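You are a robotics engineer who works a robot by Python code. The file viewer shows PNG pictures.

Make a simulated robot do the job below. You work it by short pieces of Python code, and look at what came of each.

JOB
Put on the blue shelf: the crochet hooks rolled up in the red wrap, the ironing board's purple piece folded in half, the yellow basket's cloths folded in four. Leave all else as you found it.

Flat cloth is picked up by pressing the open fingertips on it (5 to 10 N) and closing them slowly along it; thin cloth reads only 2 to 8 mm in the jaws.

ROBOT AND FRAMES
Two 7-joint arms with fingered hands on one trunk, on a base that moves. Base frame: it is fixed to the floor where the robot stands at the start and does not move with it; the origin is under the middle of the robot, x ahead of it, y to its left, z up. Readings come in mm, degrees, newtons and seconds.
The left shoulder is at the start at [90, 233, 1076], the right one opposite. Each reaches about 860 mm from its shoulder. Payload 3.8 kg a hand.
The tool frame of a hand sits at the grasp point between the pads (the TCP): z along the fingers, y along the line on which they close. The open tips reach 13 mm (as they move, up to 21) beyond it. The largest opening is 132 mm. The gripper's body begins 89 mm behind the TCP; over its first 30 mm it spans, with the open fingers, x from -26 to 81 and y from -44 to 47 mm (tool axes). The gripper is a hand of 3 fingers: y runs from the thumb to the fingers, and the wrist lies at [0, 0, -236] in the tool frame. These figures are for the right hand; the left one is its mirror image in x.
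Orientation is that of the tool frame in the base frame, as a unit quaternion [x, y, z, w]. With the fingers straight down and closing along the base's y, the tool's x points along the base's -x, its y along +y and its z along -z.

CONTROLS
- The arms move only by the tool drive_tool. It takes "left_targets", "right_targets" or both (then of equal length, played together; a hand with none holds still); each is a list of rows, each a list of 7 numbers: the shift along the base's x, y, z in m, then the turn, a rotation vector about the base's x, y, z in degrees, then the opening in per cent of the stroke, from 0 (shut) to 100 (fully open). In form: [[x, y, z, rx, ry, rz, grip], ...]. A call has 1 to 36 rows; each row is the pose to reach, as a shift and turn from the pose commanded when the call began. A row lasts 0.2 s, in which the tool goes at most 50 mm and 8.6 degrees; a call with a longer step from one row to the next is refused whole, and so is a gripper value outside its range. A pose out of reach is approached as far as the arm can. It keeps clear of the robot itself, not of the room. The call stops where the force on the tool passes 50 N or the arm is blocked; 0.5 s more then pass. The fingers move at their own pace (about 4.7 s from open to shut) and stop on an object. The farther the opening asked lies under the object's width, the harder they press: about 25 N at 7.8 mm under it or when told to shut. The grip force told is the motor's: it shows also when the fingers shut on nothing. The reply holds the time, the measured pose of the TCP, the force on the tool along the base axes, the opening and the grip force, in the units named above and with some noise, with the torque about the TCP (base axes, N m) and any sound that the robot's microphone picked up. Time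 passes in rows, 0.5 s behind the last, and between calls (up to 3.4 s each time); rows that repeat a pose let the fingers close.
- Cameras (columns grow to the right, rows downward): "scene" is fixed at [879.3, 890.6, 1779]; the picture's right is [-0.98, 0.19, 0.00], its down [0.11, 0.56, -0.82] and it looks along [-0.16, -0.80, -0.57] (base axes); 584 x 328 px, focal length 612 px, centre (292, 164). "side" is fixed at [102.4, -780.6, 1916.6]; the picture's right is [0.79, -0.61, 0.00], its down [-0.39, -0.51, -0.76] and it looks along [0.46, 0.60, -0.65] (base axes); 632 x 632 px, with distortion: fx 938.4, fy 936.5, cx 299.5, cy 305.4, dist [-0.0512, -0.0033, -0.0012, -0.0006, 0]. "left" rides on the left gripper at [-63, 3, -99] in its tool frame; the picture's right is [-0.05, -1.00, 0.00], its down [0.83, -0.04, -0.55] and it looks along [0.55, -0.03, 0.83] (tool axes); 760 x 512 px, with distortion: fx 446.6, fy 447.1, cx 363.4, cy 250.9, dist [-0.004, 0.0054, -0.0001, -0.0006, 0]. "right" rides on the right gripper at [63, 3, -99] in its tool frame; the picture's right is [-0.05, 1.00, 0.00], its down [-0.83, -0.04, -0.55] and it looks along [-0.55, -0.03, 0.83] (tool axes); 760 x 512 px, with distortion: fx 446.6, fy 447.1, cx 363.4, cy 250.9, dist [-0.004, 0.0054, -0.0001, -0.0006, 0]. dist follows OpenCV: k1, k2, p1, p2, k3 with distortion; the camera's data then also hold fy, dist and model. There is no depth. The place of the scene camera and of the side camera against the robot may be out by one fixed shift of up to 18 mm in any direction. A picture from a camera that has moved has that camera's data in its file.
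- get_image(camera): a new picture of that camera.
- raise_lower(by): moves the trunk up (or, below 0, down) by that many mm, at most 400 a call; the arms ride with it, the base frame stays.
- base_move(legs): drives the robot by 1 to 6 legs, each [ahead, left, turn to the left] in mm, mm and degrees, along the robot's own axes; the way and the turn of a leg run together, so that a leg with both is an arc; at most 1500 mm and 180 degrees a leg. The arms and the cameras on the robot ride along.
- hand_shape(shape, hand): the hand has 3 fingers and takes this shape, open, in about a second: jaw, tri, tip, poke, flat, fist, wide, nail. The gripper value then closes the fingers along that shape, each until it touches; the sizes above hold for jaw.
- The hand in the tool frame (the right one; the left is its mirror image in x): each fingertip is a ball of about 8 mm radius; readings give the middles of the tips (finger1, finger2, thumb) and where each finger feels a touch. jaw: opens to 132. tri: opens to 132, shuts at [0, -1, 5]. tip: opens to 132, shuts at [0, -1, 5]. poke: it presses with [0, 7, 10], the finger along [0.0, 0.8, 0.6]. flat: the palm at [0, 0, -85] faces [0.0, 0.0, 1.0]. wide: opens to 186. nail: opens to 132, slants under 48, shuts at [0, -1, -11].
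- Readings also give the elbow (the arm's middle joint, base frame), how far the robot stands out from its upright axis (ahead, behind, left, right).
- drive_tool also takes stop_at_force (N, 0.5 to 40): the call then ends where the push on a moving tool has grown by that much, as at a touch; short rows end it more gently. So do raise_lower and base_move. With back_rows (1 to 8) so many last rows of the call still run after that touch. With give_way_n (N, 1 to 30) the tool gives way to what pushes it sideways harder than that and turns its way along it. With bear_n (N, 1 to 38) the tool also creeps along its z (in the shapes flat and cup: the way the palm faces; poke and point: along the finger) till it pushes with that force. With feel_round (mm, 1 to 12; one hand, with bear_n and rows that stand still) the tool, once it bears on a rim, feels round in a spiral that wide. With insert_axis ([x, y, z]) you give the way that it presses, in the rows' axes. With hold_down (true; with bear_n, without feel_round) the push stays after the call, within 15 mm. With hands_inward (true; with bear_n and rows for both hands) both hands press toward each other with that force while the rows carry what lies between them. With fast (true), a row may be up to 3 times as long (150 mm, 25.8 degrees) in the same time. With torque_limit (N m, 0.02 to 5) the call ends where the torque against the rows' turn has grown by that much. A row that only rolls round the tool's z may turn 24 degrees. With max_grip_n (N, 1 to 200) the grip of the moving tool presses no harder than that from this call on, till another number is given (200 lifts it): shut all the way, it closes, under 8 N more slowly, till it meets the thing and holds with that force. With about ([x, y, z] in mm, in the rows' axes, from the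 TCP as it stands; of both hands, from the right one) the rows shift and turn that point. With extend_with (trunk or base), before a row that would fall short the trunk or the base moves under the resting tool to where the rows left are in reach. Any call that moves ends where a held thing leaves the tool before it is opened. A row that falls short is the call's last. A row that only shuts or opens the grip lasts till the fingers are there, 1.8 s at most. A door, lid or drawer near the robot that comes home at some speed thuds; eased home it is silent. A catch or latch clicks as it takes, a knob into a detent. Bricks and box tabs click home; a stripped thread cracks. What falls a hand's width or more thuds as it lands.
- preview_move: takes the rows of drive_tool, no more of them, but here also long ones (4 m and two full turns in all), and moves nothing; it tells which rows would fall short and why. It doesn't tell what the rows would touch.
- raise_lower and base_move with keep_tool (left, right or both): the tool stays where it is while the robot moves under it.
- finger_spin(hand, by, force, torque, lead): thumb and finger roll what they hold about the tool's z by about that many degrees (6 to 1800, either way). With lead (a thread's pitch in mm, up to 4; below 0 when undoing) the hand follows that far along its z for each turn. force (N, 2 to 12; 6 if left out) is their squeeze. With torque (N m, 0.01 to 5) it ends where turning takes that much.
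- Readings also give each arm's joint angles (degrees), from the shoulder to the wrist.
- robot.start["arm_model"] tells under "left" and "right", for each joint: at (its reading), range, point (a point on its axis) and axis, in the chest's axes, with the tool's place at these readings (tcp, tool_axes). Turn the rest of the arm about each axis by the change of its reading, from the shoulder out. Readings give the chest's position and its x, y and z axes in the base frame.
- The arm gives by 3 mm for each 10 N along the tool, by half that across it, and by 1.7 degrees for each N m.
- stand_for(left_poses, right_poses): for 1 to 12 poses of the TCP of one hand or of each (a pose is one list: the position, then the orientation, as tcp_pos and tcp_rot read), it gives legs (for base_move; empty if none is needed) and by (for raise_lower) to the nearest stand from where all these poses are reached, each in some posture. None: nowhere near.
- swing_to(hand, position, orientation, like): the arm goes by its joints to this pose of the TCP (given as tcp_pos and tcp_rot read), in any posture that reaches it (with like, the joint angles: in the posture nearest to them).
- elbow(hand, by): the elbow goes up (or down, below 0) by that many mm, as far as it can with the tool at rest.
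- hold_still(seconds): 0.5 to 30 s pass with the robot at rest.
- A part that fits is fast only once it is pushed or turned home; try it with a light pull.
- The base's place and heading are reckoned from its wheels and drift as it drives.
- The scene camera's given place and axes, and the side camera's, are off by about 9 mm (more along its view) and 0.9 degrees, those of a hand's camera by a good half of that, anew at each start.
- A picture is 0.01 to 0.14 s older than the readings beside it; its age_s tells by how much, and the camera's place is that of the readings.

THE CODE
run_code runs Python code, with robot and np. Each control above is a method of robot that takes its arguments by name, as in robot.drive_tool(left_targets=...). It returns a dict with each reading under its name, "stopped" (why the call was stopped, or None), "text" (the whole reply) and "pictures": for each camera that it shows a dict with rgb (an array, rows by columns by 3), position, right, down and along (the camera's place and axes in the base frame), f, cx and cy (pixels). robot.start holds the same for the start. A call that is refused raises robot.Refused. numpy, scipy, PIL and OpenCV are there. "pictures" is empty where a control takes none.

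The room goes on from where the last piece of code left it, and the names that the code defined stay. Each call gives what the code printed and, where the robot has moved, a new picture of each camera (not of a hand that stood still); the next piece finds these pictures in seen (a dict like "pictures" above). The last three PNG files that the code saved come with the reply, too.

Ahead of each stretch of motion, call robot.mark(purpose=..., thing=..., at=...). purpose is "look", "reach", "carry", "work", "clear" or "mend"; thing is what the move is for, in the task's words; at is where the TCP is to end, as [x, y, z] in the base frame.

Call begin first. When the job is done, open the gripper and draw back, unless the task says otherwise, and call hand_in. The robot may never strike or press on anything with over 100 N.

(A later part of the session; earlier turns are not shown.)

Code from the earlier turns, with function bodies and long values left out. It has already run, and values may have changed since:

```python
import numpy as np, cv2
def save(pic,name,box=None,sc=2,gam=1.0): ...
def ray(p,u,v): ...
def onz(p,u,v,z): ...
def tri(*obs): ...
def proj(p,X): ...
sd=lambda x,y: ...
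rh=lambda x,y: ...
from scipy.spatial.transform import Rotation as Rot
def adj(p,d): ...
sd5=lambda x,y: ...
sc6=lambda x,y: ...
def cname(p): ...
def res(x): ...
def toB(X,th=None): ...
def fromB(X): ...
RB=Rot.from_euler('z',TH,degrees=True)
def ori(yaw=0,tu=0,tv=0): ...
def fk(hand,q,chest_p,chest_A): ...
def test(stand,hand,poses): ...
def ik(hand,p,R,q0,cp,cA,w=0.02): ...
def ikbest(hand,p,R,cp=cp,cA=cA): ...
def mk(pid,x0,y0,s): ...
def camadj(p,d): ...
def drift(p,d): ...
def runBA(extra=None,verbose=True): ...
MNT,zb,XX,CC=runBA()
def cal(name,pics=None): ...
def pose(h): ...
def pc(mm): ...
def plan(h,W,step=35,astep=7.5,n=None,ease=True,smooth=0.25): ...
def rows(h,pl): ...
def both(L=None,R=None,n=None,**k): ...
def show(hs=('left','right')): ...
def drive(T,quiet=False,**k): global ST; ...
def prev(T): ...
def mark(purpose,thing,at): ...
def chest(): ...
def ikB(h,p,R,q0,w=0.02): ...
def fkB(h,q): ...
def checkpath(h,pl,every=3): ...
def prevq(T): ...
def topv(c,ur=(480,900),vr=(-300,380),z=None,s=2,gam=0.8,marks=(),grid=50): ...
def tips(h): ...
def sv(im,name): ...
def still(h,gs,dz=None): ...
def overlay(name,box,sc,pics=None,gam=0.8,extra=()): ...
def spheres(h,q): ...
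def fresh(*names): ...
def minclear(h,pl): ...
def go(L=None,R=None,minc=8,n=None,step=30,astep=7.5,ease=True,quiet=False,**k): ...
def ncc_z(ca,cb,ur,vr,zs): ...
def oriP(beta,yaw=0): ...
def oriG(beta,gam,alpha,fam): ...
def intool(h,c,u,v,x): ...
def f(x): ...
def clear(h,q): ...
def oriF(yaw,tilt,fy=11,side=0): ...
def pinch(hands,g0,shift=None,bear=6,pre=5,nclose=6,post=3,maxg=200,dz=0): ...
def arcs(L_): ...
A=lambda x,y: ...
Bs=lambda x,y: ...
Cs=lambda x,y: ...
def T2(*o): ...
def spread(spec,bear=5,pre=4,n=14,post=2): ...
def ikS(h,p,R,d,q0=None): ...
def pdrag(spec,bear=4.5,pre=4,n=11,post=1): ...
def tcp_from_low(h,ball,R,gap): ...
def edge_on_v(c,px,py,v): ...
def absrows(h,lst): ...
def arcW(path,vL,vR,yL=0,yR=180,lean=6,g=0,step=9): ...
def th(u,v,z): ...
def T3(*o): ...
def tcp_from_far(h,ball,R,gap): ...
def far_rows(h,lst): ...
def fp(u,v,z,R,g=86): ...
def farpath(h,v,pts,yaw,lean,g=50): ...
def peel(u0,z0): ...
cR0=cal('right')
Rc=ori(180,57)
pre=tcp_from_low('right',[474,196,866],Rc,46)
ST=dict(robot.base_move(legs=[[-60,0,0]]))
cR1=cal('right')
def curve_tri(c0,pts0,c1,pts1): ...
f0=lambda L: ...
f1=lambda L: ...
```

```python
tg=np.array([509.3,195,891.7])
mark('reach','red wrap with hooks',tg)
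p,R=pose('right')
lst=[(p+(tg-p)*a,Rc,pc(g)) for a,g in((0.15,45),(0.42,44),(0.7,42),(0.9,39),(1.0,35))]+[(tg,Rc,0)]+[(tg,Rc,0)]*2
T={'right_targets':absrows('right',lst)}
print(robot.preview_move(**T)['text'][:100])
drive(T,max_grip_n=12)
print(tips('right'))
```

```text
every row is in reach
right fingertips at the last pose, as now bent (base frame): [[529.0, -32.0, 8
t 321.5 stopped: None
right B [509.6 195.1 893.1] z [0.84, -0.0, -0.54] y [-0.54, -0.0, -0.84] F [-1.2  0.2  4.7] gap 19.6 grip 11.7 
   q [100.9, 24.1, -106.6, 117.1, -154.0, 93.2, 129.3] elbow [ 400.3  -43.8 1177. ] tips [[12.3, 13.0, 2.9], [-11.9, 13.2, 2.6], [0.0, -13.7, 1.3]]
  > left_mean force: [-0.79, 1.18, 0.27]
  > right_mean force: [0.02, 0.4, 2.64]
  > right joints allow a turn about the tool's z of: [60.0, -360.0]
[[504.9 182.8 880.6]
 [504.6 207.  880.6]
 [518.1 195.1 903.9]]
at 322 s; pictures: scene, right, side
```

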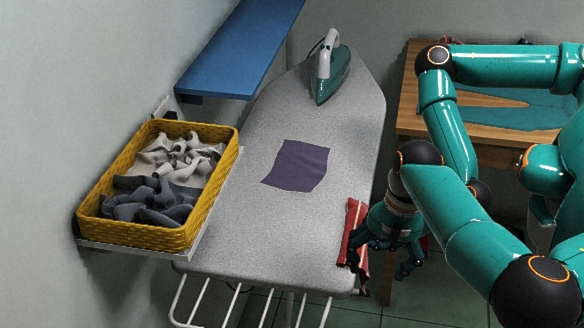

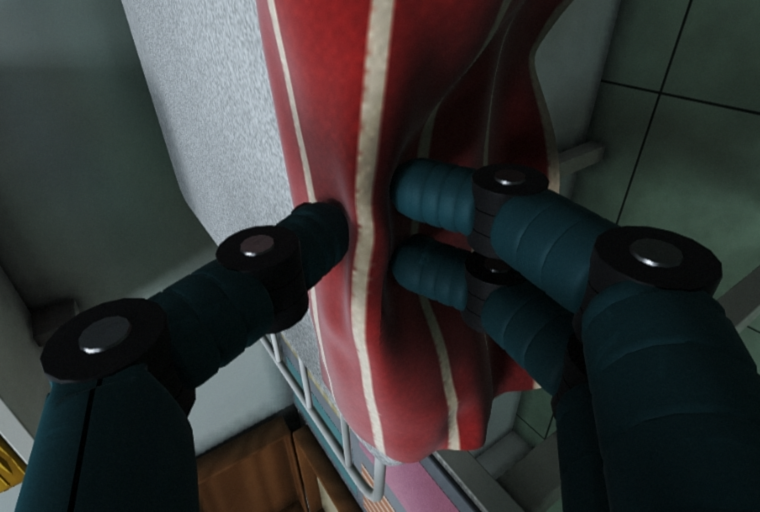

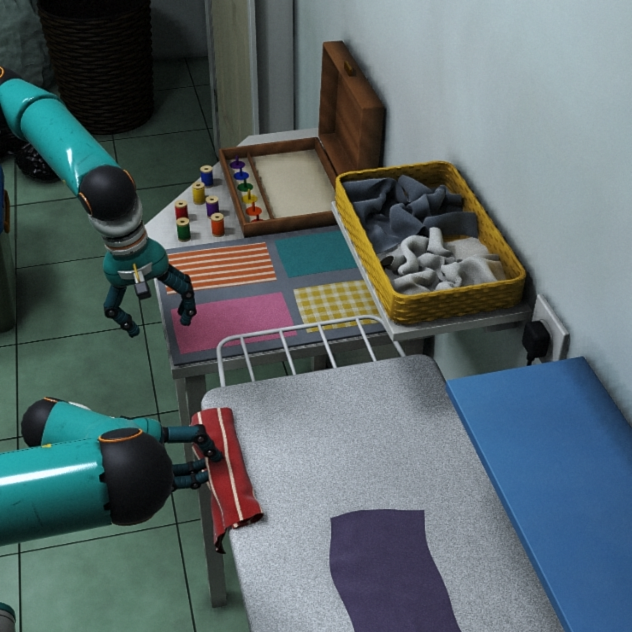

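```python
p,R=pose('right')
mark('carry','red wrap with hooks',p+[30,0,45])
lst=[(p+np.array(d),Rc,0) for d in ([0,0,2],[0,0,7],[1,0,14],[6,0,22],[15,0,31],[25,0,40],[30,0,45])]
drive({'right_targets':absrows('right',lst)})
print(tips('right'))
F_=fresh('side','scene')
save(F_['side'],'a.png',box=(130,340,330,580),sc=5,gam=0.8)
```

```text
t 323.5 stopped: None
right B [540.6 194.4 936.7] z [0.84, 0.01, -0.54] y [-0.54, -0.0, -0.84] F [-0.2  0.5 -0.7] gap 6.4 grip 12.2 
   q [105.6, 28.9, -103.3, 116.5, -149.7, 88.3, 124.2] elbow [ 398.8  -60.8 1213.1] tips [[11.4, 7.7, 3.0], [-12.5, 8.6, 3.5], [0.0, -7.5, 2.6]]
  > right joints allow a turn about the tool's z of: [70.0, -350.0]
[[539.  183.  928.6]
 [538.7 206.9 927.6]
 [546.8 194.4 941.6]]
at 324 s; pictures: scene, right, side, a.png
```

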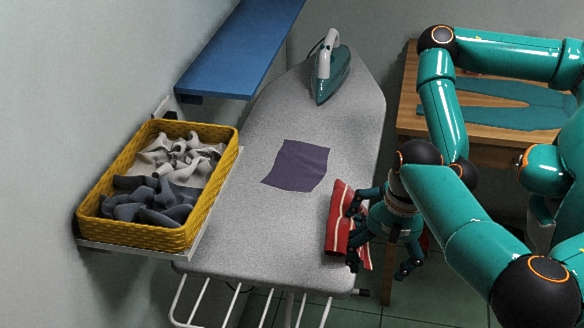

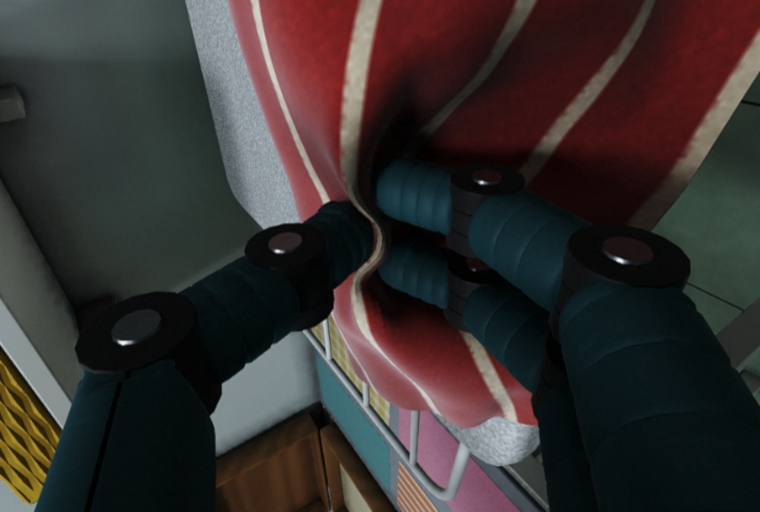

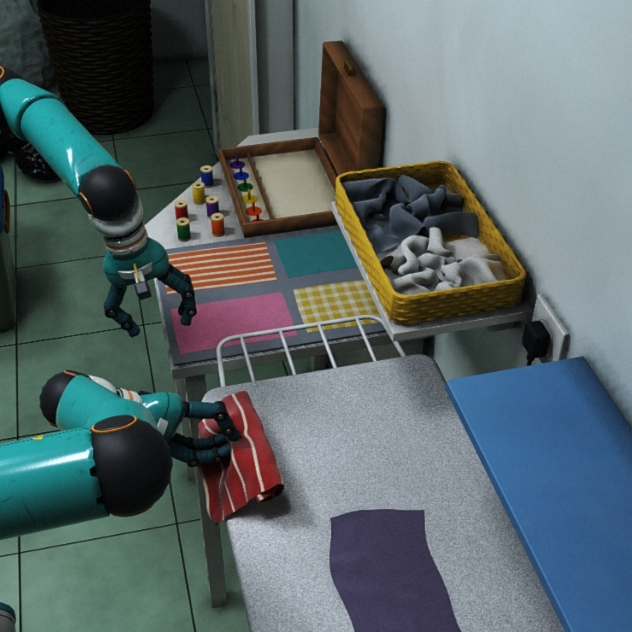

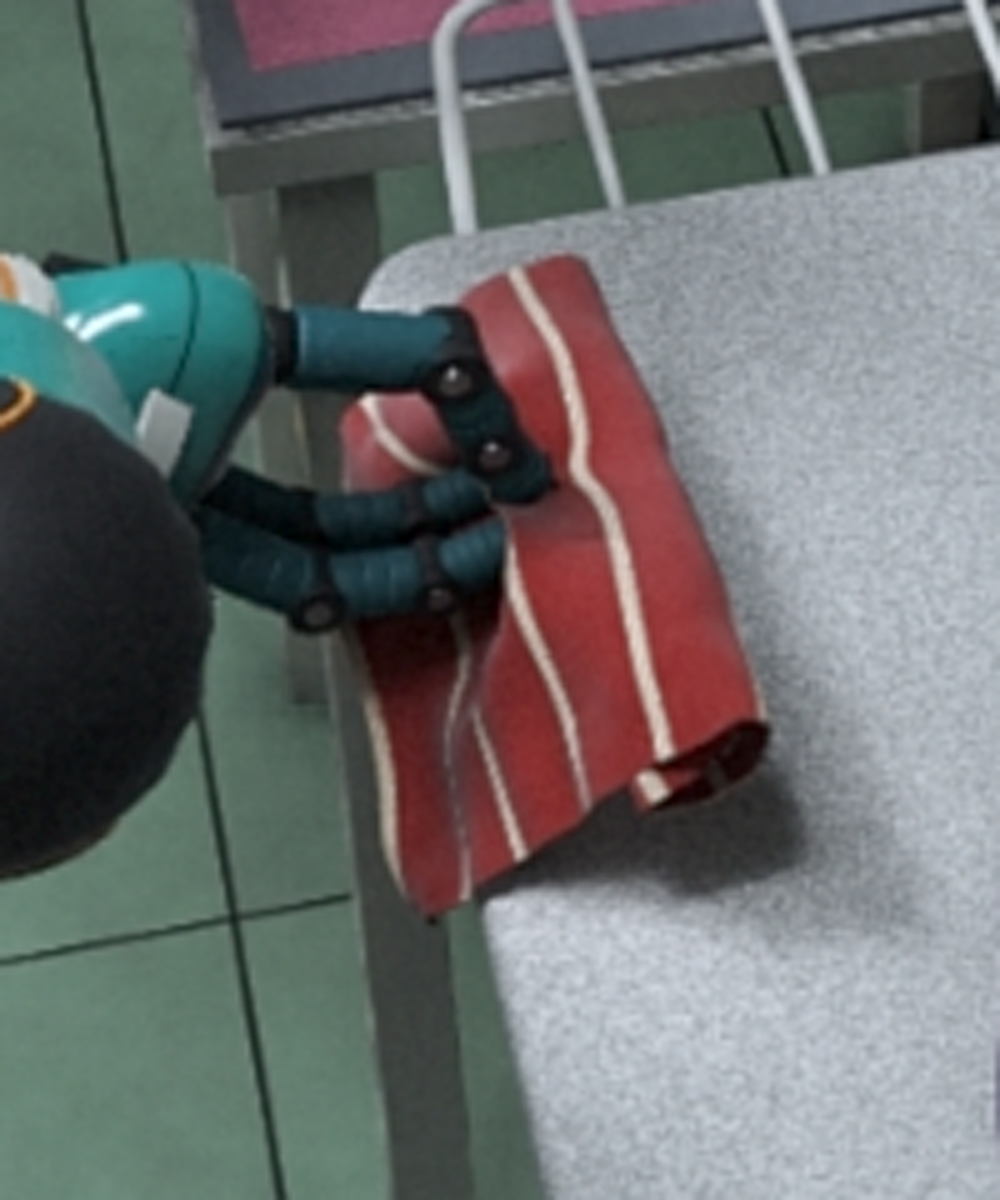

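```python
F_=fresh('side','scene','right')
def avg(name,n=6):
    ims=[robot.get_image(camera=name)['pictures'][name] for _ in range(n)]
    p=dict(ims[0]);p['rgb']=np.mean([i['rgb'].astype(float) for i in ims],0).astype(np.uint8);return p
As=avg('side');Ac=avg('scene')
save(Ac,'a.png',box=(305,165,405,285),sc=9,gam=0.7)
save(As,'b.png',box=(185,380,305,535),sc=8,gam=0.6)
save(F_['right'],'c.png',box=(180,0,620,480),sc=2.4,gam=0.55)
print(MNT.keys(), CC.keys() if isinstance(CC,dict) else type(CC))
print(ST['time_s'], robot.get_image(camera='right')['text'][:300])
```

```text
dict_keys(['scene', 'side', 'right', 'left']) dict_keys(['scene', 'side', 'r0', 'r1', 'r2', 'l2'])
323.5 taken
at 324 s; pictures: a.png, b.png, c.png
```

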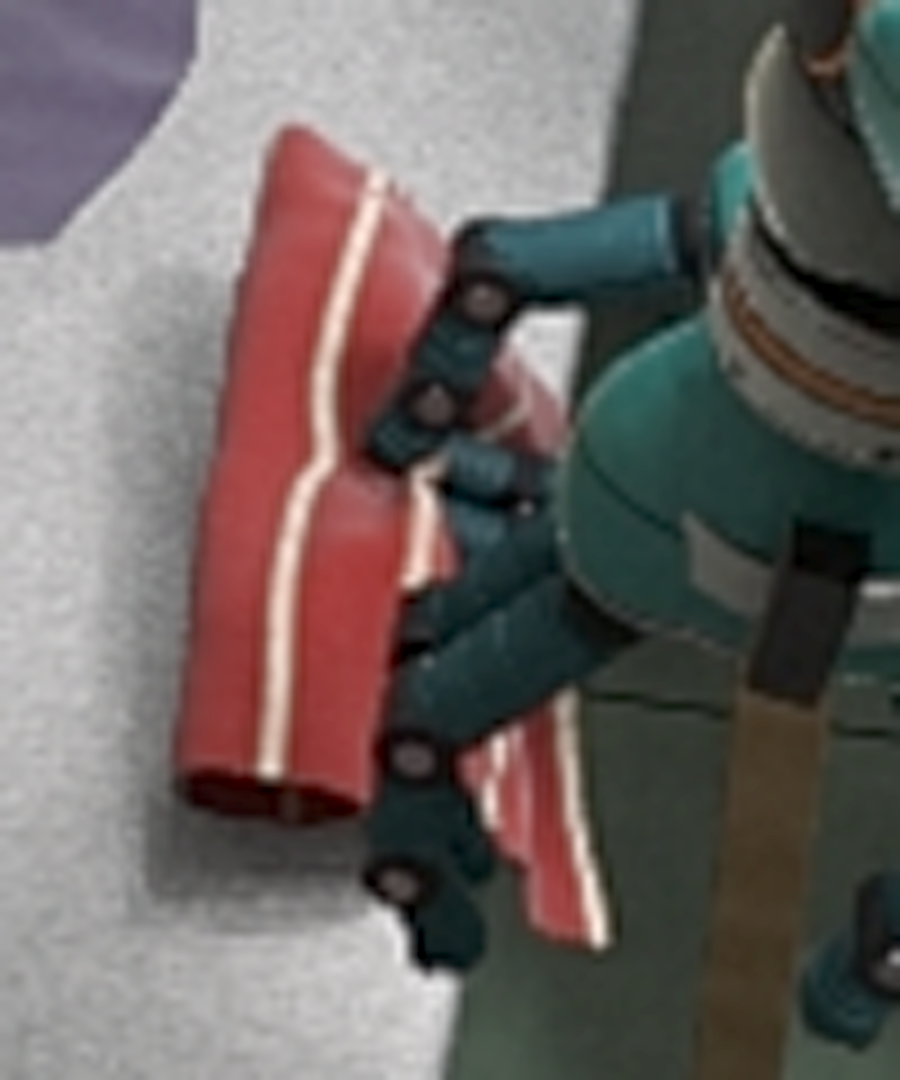

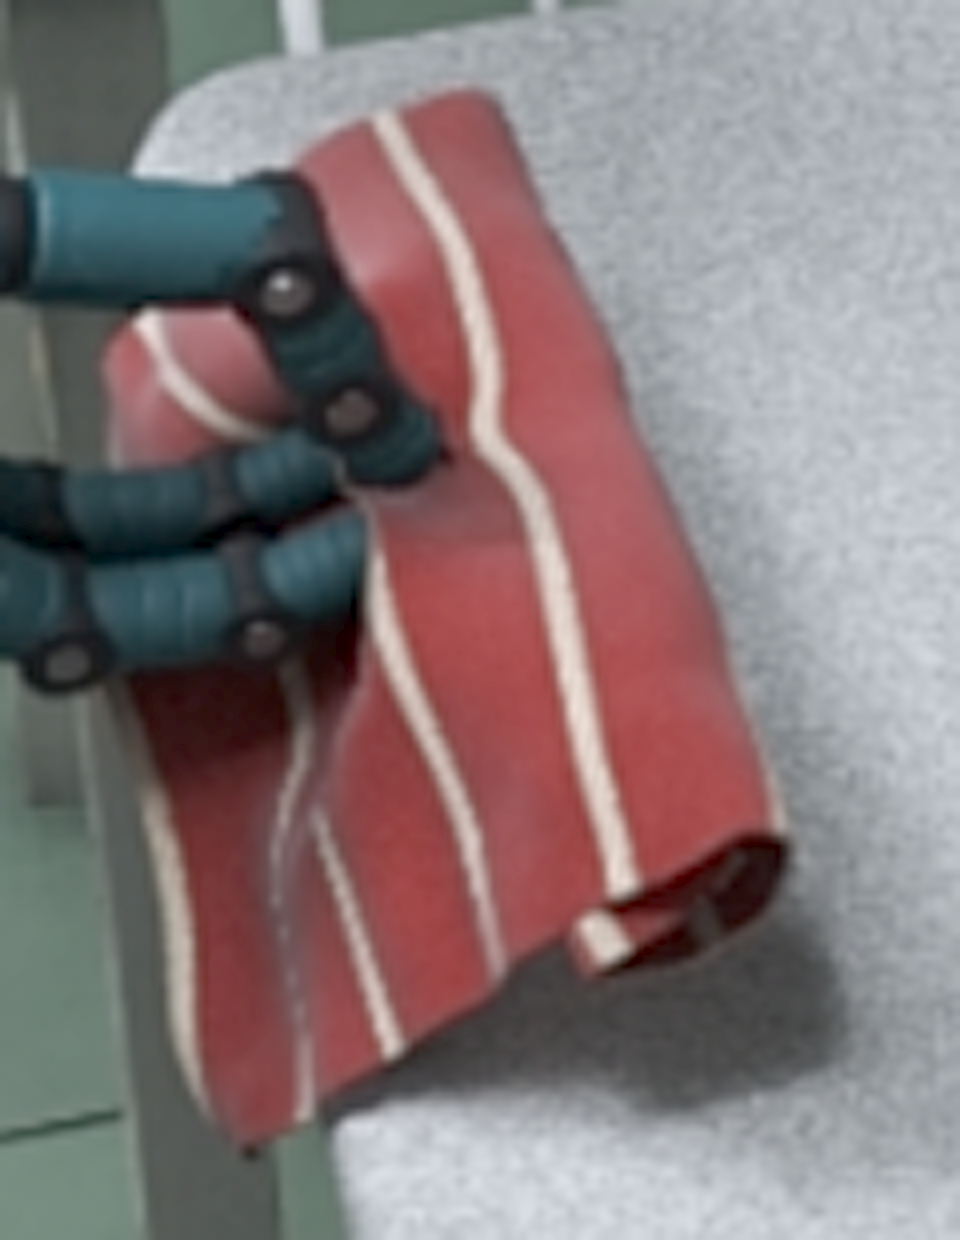

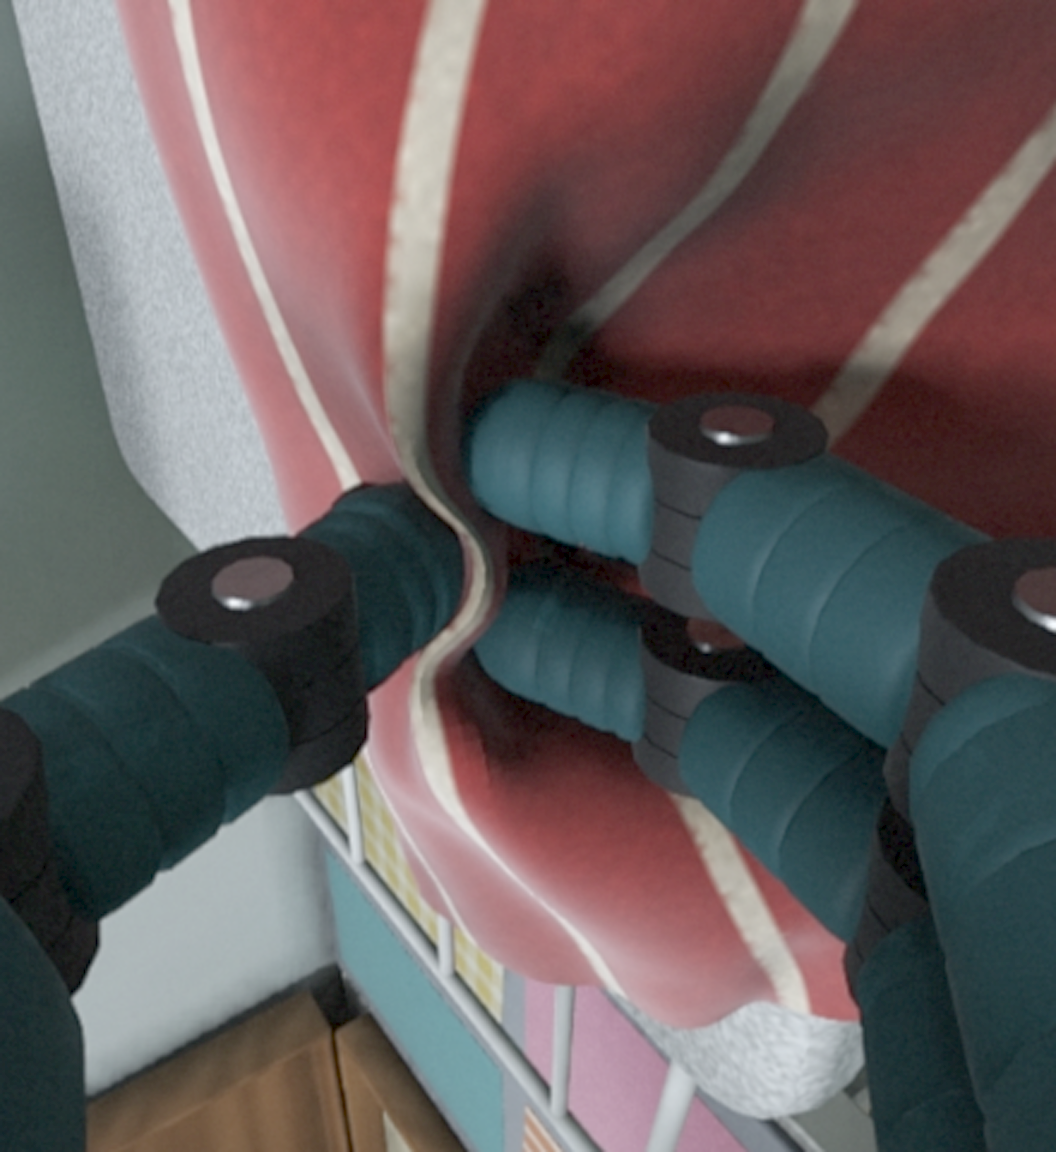

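```python
cs=cal('scene',{'scene':Ac});cd=cal('side',{'side':As})
a=lambda x,y:(cs,305+x/9,165+y/9); b=lambda x,y:(cd,185+x/8,380+y/8)
print('far R',T3(a(290,125),b(785,845)))
print('far L',T3(a(182,775),b(485,95)))
print('s1 R',T3(a(377,178),b(625,888)))
print('s1 L',T3(a(270,775),b(385,115)))
print('thumb',T3(a(395,445),b(400,450)), tips('right')[2])
```

```text
far R (array([584. ,  93.1, 948. ]), [1.9, 1.9])
far L (array([574.3, 298.3, 920.8]), [0.9, 0.9])
s1 R (array([559.8,  98.1, 938.5]), [0.5, 0.5])
s1 L (array([555.2, 295.9, 922.4]), [1.0, 1.0])
thumb (array([541.4, 199.4, 939.5]), [0.6, 0.6]) [546.8 194.4 941.6]
at 324 s; pictures: none, as the robot has not moved
```

```python
mark('carry','red wrap with hooks',[590,160,1015])
W=[(np.array([555,190,975]),ori(180,42,-2),0),(np.array([590,160,1015]),ori(195,8,-3),0)]
go(R=W,step=16,astep=5)
print(tips('right'))
As=avg('side',4);Ac=avg('scene',4)
p,_=pose('right')
def crop(pic,name,XB,w,h,sc,gam=0.7):
    uv=proj(pic,fromB(np.array(XB,float)))[0];H,Wd=pic['rgb'].shape[:2]
    x0=int(np.clip(uv[0]-w/2,0,Wd-w));y0=int(np.clip(uv[1]-h/2,0,H-h))
    save(pic,name,box=(x0,y0,x0+w,y0+h),sc=sc,gam=gam);return x0,y0,sc
cs=cal('scene',{'scene':Ac});cd=cal('side',{'side':As})
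ka=crop(cs,'a.png',p-[0,0,30],130,140,7);kb=crop(cd,'b.png',p-[0,0,30],180,200,5);print(ka,kb)
```

```text
right clear (116, 'fing', 'bshelf', 12) ikerr 0.0
t 327.1 stopped: None
right B [ 589.4  160.5 1014.9] z [0.14, -0.06, -0.99] y [-0.96, -0.26, -0.12] F [-0.1 -0.2 -0.7] gap 4.9 grip 12.5 
   q [111.9, 33.9, -85.4, 74.2, -82.6, 84.5, 47.5] elbow [ 389.6  -73.7 1263.9] tips [[11.4, 7.7, 3.0], [-11.8, 7.7, 4.0], [0.6, -7.1, 2.0]]
  > right joints allow a turn about the tool's z of: [150.0, -220.0]
[[ 585.3  147.4 1012.1]
 [ 579.6  169.7 1008.9]
 [ 596.6  161.7 1013.8]]
(264, 113, 7) (184, 328, 5)
at 328 s; pictures: scene, right, side, a.png, b.png
```

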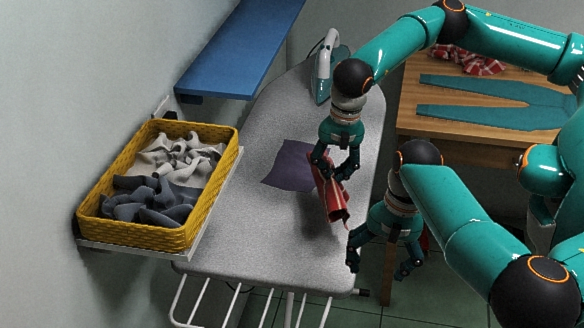

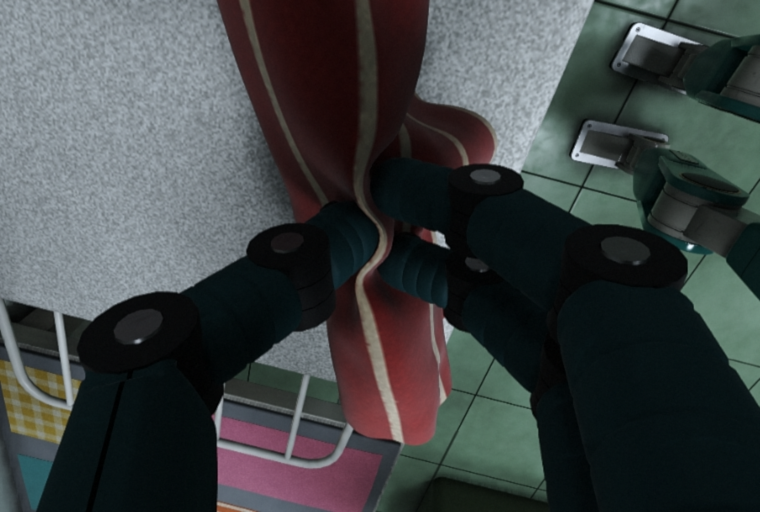

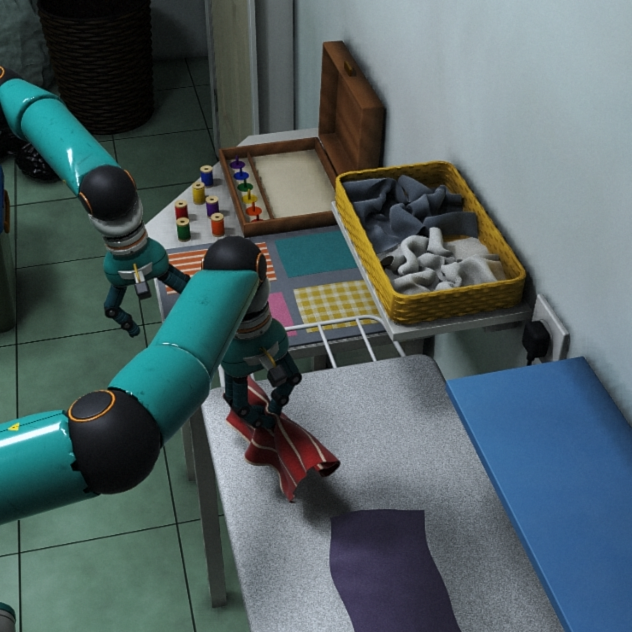

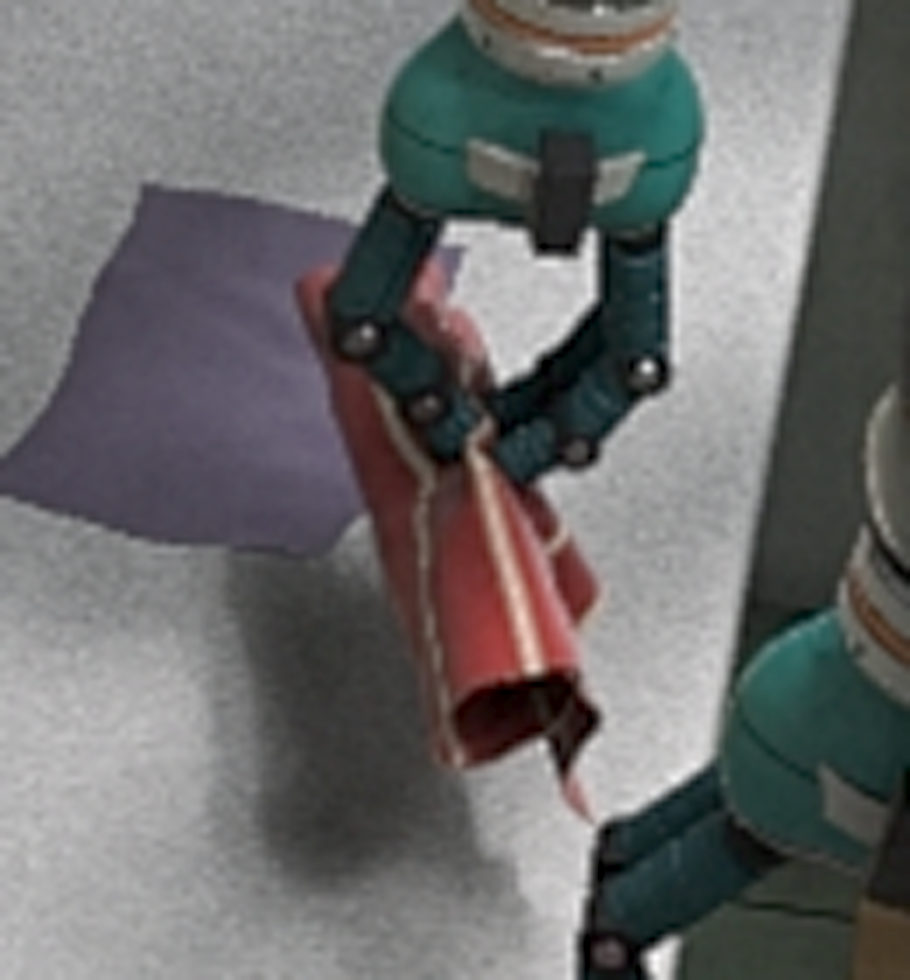

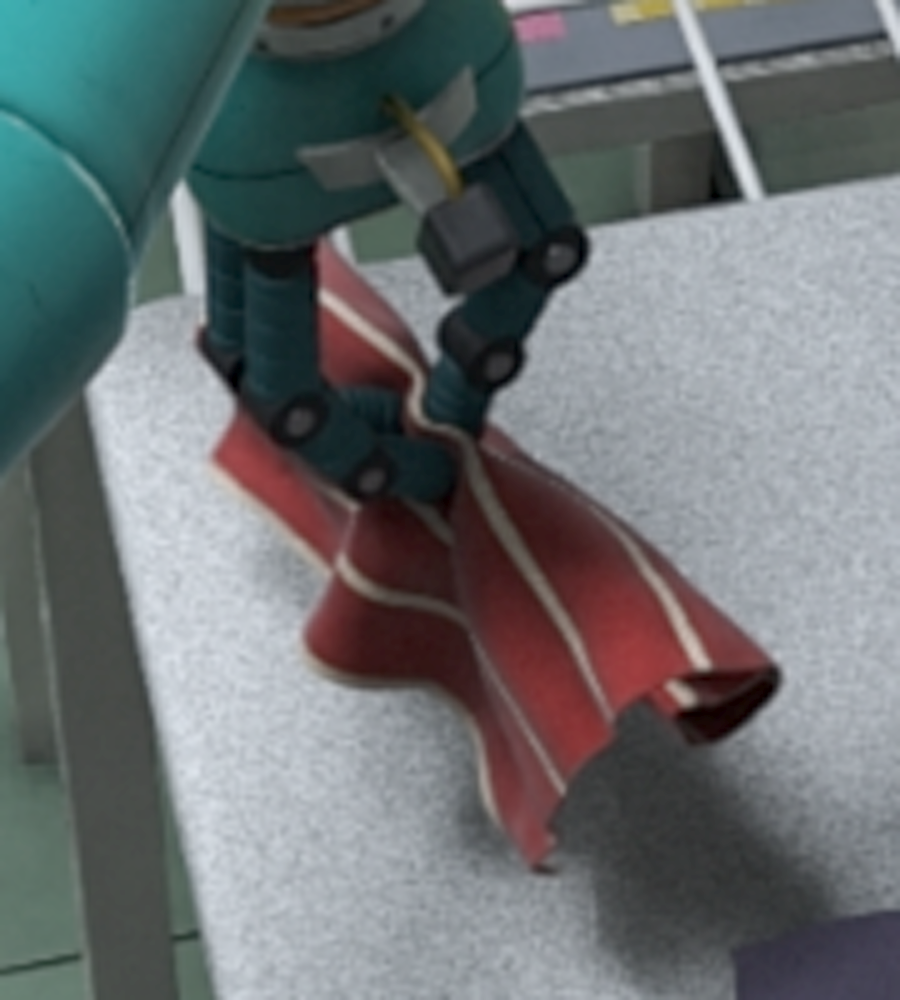

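```python
a=lambda x,y:(cs,ka[0]+x/ka[2],ka[1]+y/ka[2]); b=lambda x,y:(cd,kb[0]+x/kb[2],kb[1]+y/kb[2])
p,R=pose('right')
def rep(n,*o):
    X,e=T3(*o);print(n,X,e,'rel',(X-p+[5.4,-5,2]).round(0))
rep('far R',a(297,285),b(778,675))
rep('tail L',a(592,822),b(212,460))
rep('tail mid bulge',a(600,590),b(305,645))
cr=cal('right')
rep('s2 L end',a(532,672),(cr,398,441))
rep('s3 L end',a(598,716),(cr,444,403))
rep('s3 L end',a(598,716),b(200,330))
rep('s1 L end',a(455,765),(cr,345,425))
print(ST['right_wrist_torque'],ST['right_contact_force'])
```

```text
far R [655.7  76.  993.8] [0.1, 0.1] rel [ 72. -90. -19.]
tail L [536.1 239.7 931.3] [0.6, 0.6] rel [-48.  74. -82.]
tail mid bulge [546.6 152.5 947.8] [0.6, 0.6] rel [-37. -13. -65.]
s2 L end [555.6 257.6 999. ] [2.4, 2.4] rel [-28.  92. -14.]
s3 L end [537.5 250.8 980.1] [2.8, 2.8] rel [-46.  85. -33.]
s3 L end [536.  246.2 977.1] [0.8, 0.8] rel [-48.  81. -36.]
s1 L end [574.8 279.  980.1] [3.9, 3.9] rel [ -9. 113. -33.]
[0.01, -0.03, 0.01] [-0.2, -0.1, -0.7]
at 328 s; pictures: none, as the robot has not moved
```

```python
def oriH(yaw,tilt,dy=0,tv=0):
    """first yaw+dy about the tool's axis, lean tv, then tilt about v"""
    return ori(0,tilt,0)*ori(0,0,0).inv()*ori(yaw+dy,0,tv)
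W2=[(np.array([610,120,1050]),ori(240,3,0),0),(np.array([630,60,1100]),ori(300,5,-3),0),(np.array([645,0,1160]),ori(345,20,-4),0),(np.array([660,-45,1215]),Rot.from_euler('z',-5,degrees=True)*ori(0,55,-3),0)]
pl=plan('right',W2,step=25,astep=6.5);print(len(pl[0]),minclear('right',pl))
print(robot.preview_move(**both(R=W2,step=25,astep=6.5))['text'][:300])
q=np.array(ST['right_joint angles'])
for i in range(len(pl[0])):
    q,e=ikB('right',pl[0][i],pl[1][i],q)
    if i%4==0: print(i,np.round(q),round(e,1))
print(np.round(q))
for pos,t in(((780,-50,1200),65),((850,-50,1185),70),((920,-50,1175),70),((895,-50,1148),58)):
    q,e=ikS('right',pos,ori(0,t,-3),(90,0),q);print(pos,q,e)
```

```text
31 ((104, 'cam', 'blue', 9), 0.0)
every row is in reach
right fingertips at the last pose, as now bent (base frame): [[599.0, -300.0, 1219.0], [587.0, -320.0, 1220.0], [584.0, -305.0, 1208.0]]
0 [112.  34. -85.  74. -82.  85.  44.] 0.0
4 [111.  36. -82.  70. -80.  88.  13.] 0.0
8 [111.  37. -80.  64. -79.  92. -18.] 0.0
12 [112.  39. -79.  62. -80.  95. -46.] 0.0
16 [113.  41. -78.  61. -81.  97. -75.] 0.0
20 [115.  47. -78.  69. -86.  95. -98.] 0.0
24 [ 115.   56.  -76.   77.  -90.   90. -120.] 0.0
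28 [ 115.   68.  -77.  100. -110.   78. -114.] 0.0
[ 113.   72.  -77.  105. -118.   75. -112.]
(780, -50, 1200) [ 107.   74.  -78.  107. -133.   62. -108.] 0.0
(850, -50, 1185) [ 103.   66.  -79.   93. -142.   54. -107.] 0.0
(920, -50, 1175) [ 103.   56.  -80.   72. -139.   44. -115.] 0.0
(895, -50, 1148) [ 104.   56.  -80.   72. -123.   52. -126.] 0.0
at 328 s; pictures: scene, side
```

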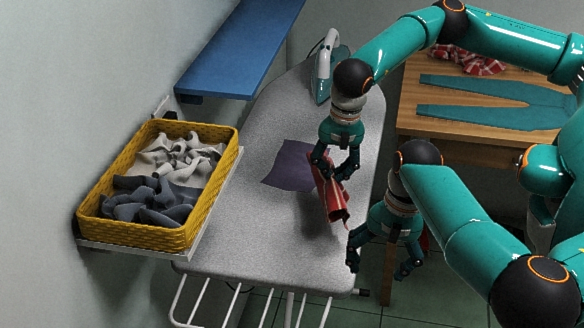

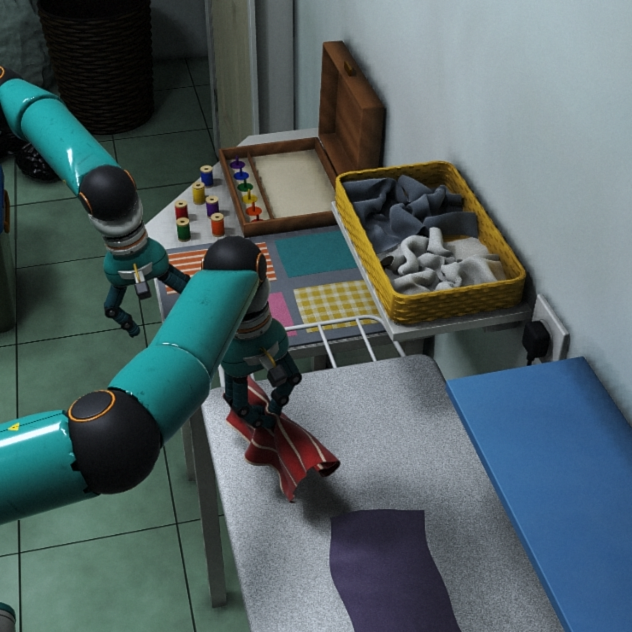

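```python
p,R=pose('right')
ax=np.array([-77,200,-24.]);ax/=np.linalg.norm(ax);aT=R.inv().apply(ax);print(aT)
def align(Rn,aT,w=1.0,yaw=True):
    a=Rn.apply(aT)
    t=np.array([0,np.sign(a[1]),0.]) if yaw else np.array([a[0],a[1],0.])/np.hypot(a[0],a[1])
    c=np.cross(a,t);ang=np.arcsin(np.linalg.norm(c))
    return Rot.from_rotvec(c/np.linalg.norm(c)*ang*w)*Rn
W2=[(np.array([610,120,1050]),align(ori(240,3),aT,0.6,False),0),(np.array([630,60,1100]),align(ori(300,4),aT,1,False),0),(np.array([643,5,1155]),align(ori(345,15),aT,1,False),0),(np.array([650,-50,1205]),align(ori(0,55),aT),0)]
mark('carry','red wrap with hooks',[740,-50,1205])
go(R=W2,step=25,astep=6.5)
ST=dict(robot.base_move(legs=[[90,0,0]]));show()
As=avg('side',4);Ac=avg('scene',4)
p,_=pose('right')
cs=cal('scene',{'scene':Ac});cd=cal('side',{'side':As})
ka=crop(cs,'a.png',p-[0,0,30],130,140,7);kb=crop(cd,'b.png',p-[0,0,30],200,220,5);print(ka,kb)
```

```text
[-1.   0.1  0. ]
right clear (98, 'cam', 'blue', 10) ikerr 0.0
t 334.5 stopped: None
right B [ 650.2  -49.2 1204.3] z [0.82, -0.01, -0.57] y [0.57, -0.11, 0.81] F [ 0.3  0.5 -0.9] gap 3.3 grip 12.2 
   q [108.1, 76.8, -72.9, 108.8, -116.4, 68.1, -109.8] elbow [ 272.2 -279.  1294.1] tips [[12.3, 6.8, 4.2], [-12.4, 7.2, 3.7], [-0.7, -5.9, 2.5]]
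  > right joints allow a turn about the tool's z of: [330.0, -60.0]
t 338.0 stopped: None
left B [561.  398.6 989.8] z [0.17, -0.0, -0.98] y [0.98, -0.0, 0.17] F [-1.1  0.5  0.2] gap 60.1 grip 0.1 
   q [94.8, 75.7, -74.7, 122.8, -90.0, 80.9, -110.6] elbow [ 382.8  665.2 1245. ] tips [[-12.8, 38.7, 4.9], [11.8, 37.8, 5.0], [0.1, -39.2, 3.8]]
right B [ 741.2  -51.1 1204.3] z [0.82, -0.01, -0.58] y [0.57, -0.11, 0.81] F [ 0.1  0.4 -0.6] gap 3.3 grip 11.2 
   q [108.1, 76.8, -72.8, 108.7, -116.3, 68.1, -110.0] elbow [ 362.1 -280.  1293.9] tips [[12.3, 6.8, 4.2], [-12.4, 7.2, 3.7], [-0.7, -5.9, 2.5]]
(215, 0, 7) (354, 316, 5)
at 339 s; pictures: scene, right, left, side, a.png, b.png
```

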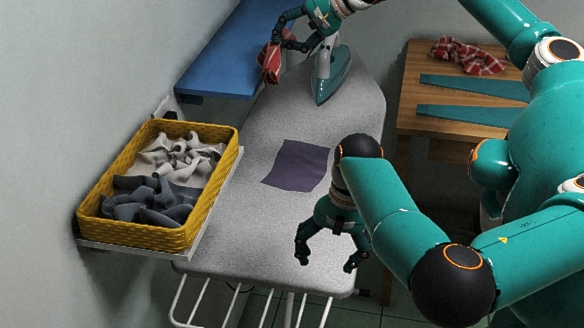

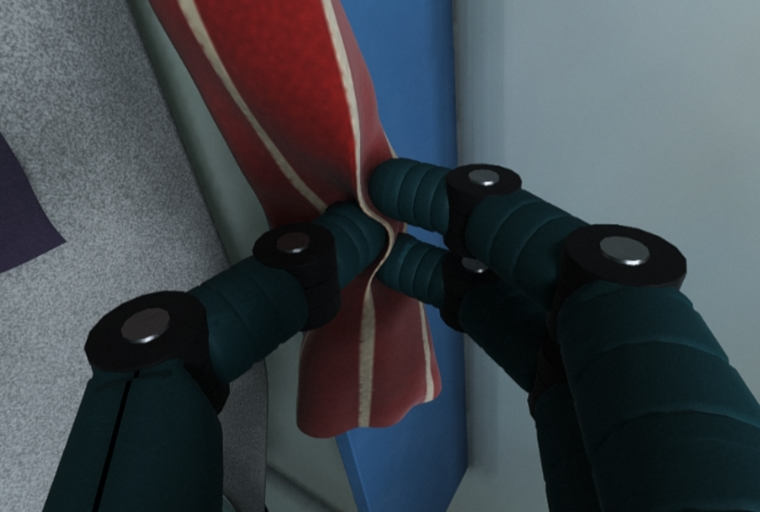

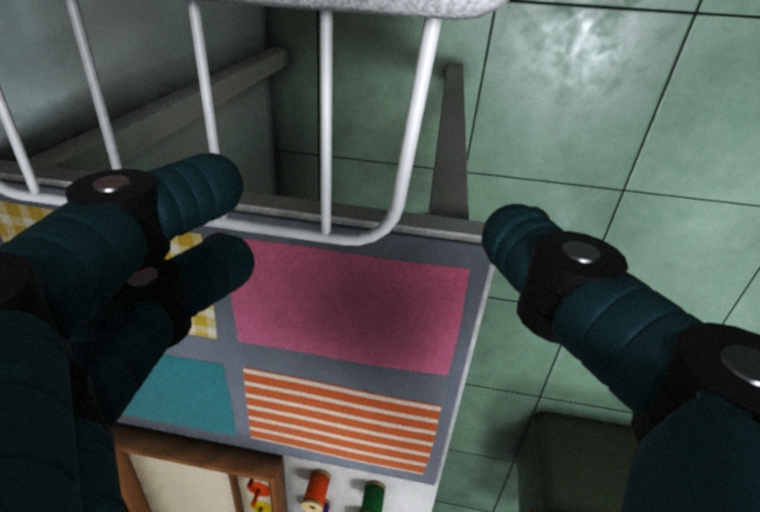

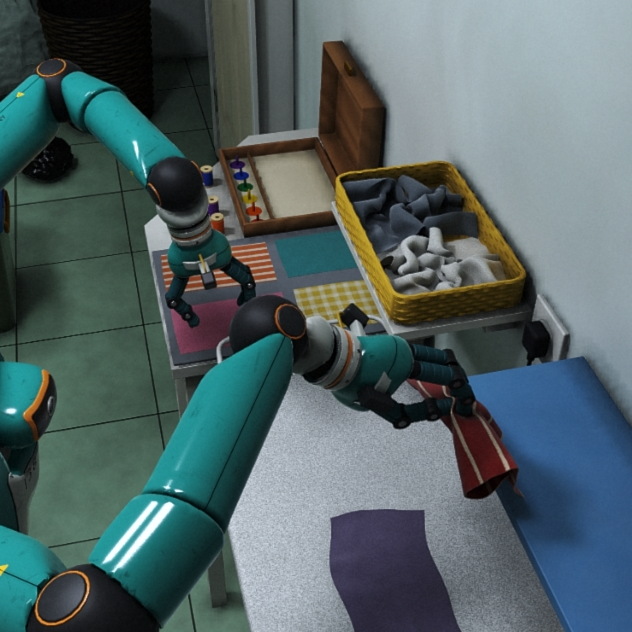

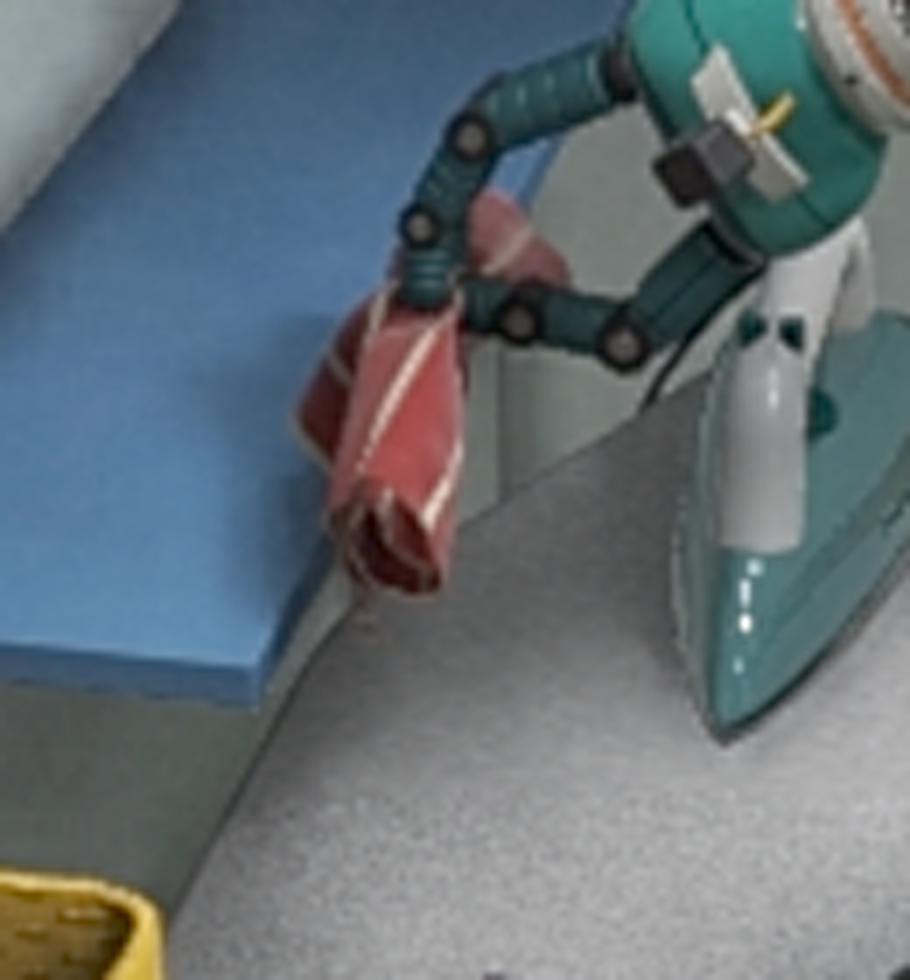

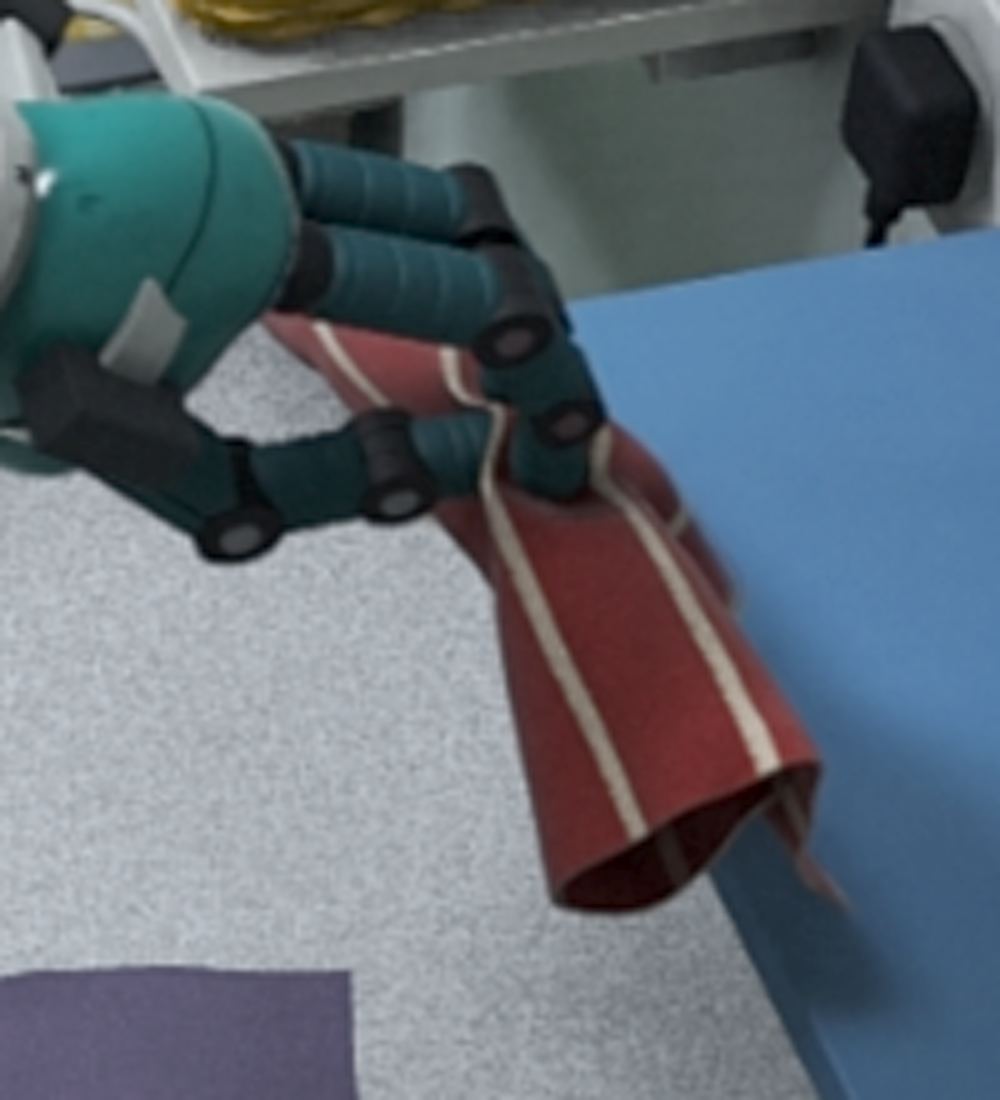

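```python
cr=cal('right')
p,R=pose('right')
rep('R end s2',b(640,835),(cr,364,427))
rep('R end s3',b(768,772),(cr,430,402))
rep('R end bottom',b(580,905),(cr,312,435))
rep('L end s1',a(428,525),b(300,300))
rep('tail bulge',a(297,425),b(738,605))
for px in ((468,468),(463,470),(368,510),(338,438),(455,10),(455,200)):
    print(px,toB(onz(cr,*px,1120)))
print('L bottom on v=50', [ (lambda o,r:(toB(o)+RB.inv().apply(r)*(50-toB(o)[1])/RB.inv().apply(r)[1]).round(0))(*ray(*a(x,y))) for x,y in ((420,592),(380,482),(335,520),(365,628))])
save(cr,'a.png',box=(280,330,540,512),sc=4,gam=0.7)
```

```text
R end s2 [ 735.1 -139.2 1188.7] [0.2, 0.2] rel [ -1. -93. -14.]
R end s3 [ 758.3 -142.  1204.5] [0.3, 0.3] rel [ 22. -96.   2.]
R end bottom [ 723.7 -140.7 1171.9] [0.4, 0.4] rel [-12. -95. -30.]
L end s1 [ 729.2   41.9 1163.8] [0.8, 0.8] rel [ -7.  88. -38.]
tail bulge [ 797.4  -53.3 1145.6] [0.4, 0.4] rel [ 62.  -7. -57.]
(468, 468) [ 953.  -568.2 1120. ]
(463, 470) [ 939.1 -551.1 1120. ]
(368, 510) [ 777.5 -355.7 1120. ]
(338, 438) [ 772.3 -249.6 1120. ]
(455, 10) [ 975.6  -34.8 1120. ]
(455, 200) [ 959.4 -172.  1120. ]
L bottom on v=50 [array([ 731.,   50., 1145.]), array([ 742.,   50., 1181.]), array([ 757.,   50., 1167.]), array([ 749.,   50., 1131.])]
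at 339 s; pictures: a.png
```

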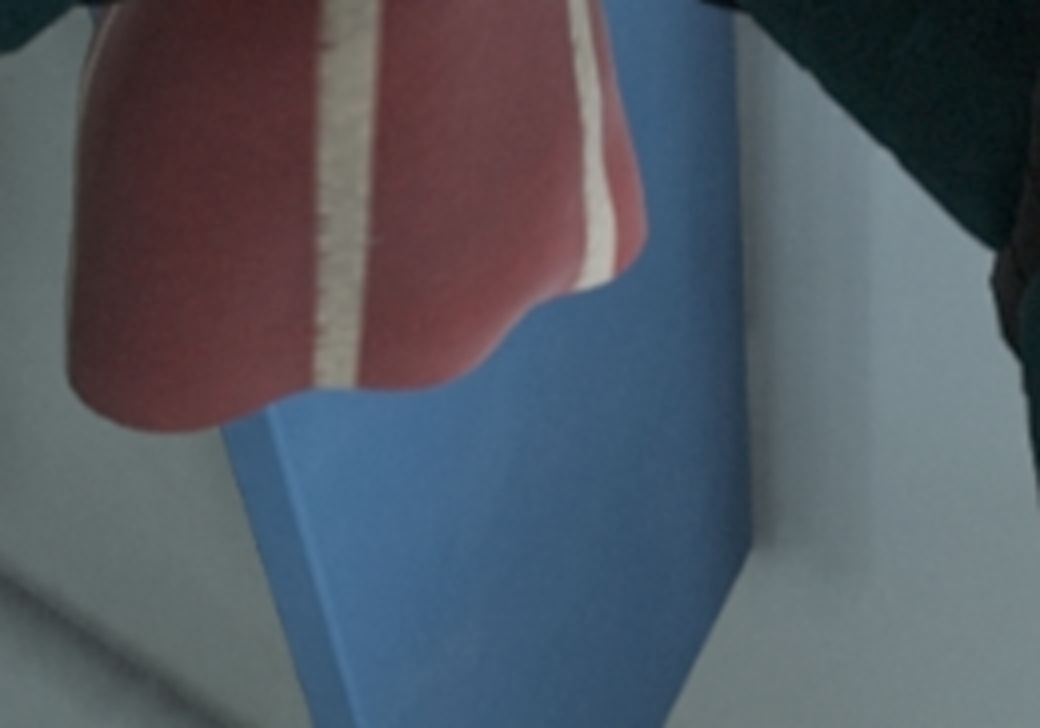

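```python
p,R=pose('right')
ax=np.array([6,195,-12.]);ax/=np.linalg.norm(ax);aT2=R.inv().apply(ax);aM=(aT+aT2*np.sign(aT@aT2));aM/=np.linalg.norm(aM);print(aT,aT2)
mark('carry','red wrap with hooks',[897,-52,1148])
W=[(np.array([728,-52,1192]),align(ori(0,36),aM),0,12),(np.array([738,-52,1176]),align(ori(0,24),aM),0,12),(np.array([790,-52,1175]),align(ori(0,26),aM),0,12),(np.array([845,-52,1177]),align(ori(0,37),aM),0,12),(np.array([890,-52,1181]),align(ori(0,53),aT2),0,12),(np.array([922,-52,1181]),align(ori(0,66),aT2),0,10)]
go(R=W,astep=5,minc=3)
As=avg('side',4);Ac=avg('scene',4)
p,_=pose('right')
cs=cal('scene',{'scene':Ac});cd=cal('side',{'side':As})
ka=crop(cs,'a.png',p-[0,0,30],130,120,7);kb=crop(cd,'b.png',p-[0,0,30],200,240,5);print(ka,kb)
```

```text
[-1.   0.1  0. ] [ 1.  -0.1  0.1]
right clear (12, 'fing', 'blue', 23) ikerr 0.0
t 344.4 stopped: None
right B [ 920.6  -51.4 1182.1] z [0.92, 0.05, -0.4] y [0.4, -0.14, 0.9] F [-0.1  0.7  0. ] gap 3.3 grip 12.2 
   q [101.7, 56.1, -76.2, 68.3, -125.4, 40.8, -120.1] elbow [ 442.  -203.5 1248.1] tips [[12.3, 6.8, 4.2], [-12.4, 7.2, 3.7], [-0.7, -5.9, 2.5]]
  > right joints allow a turn about the tool's z of: [330.0, -90.0]
  > heard: thud
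(140, 0, 7) (432, 292, 5)
at 344 s; pictures: scene, right, side, a.png, b.png
```

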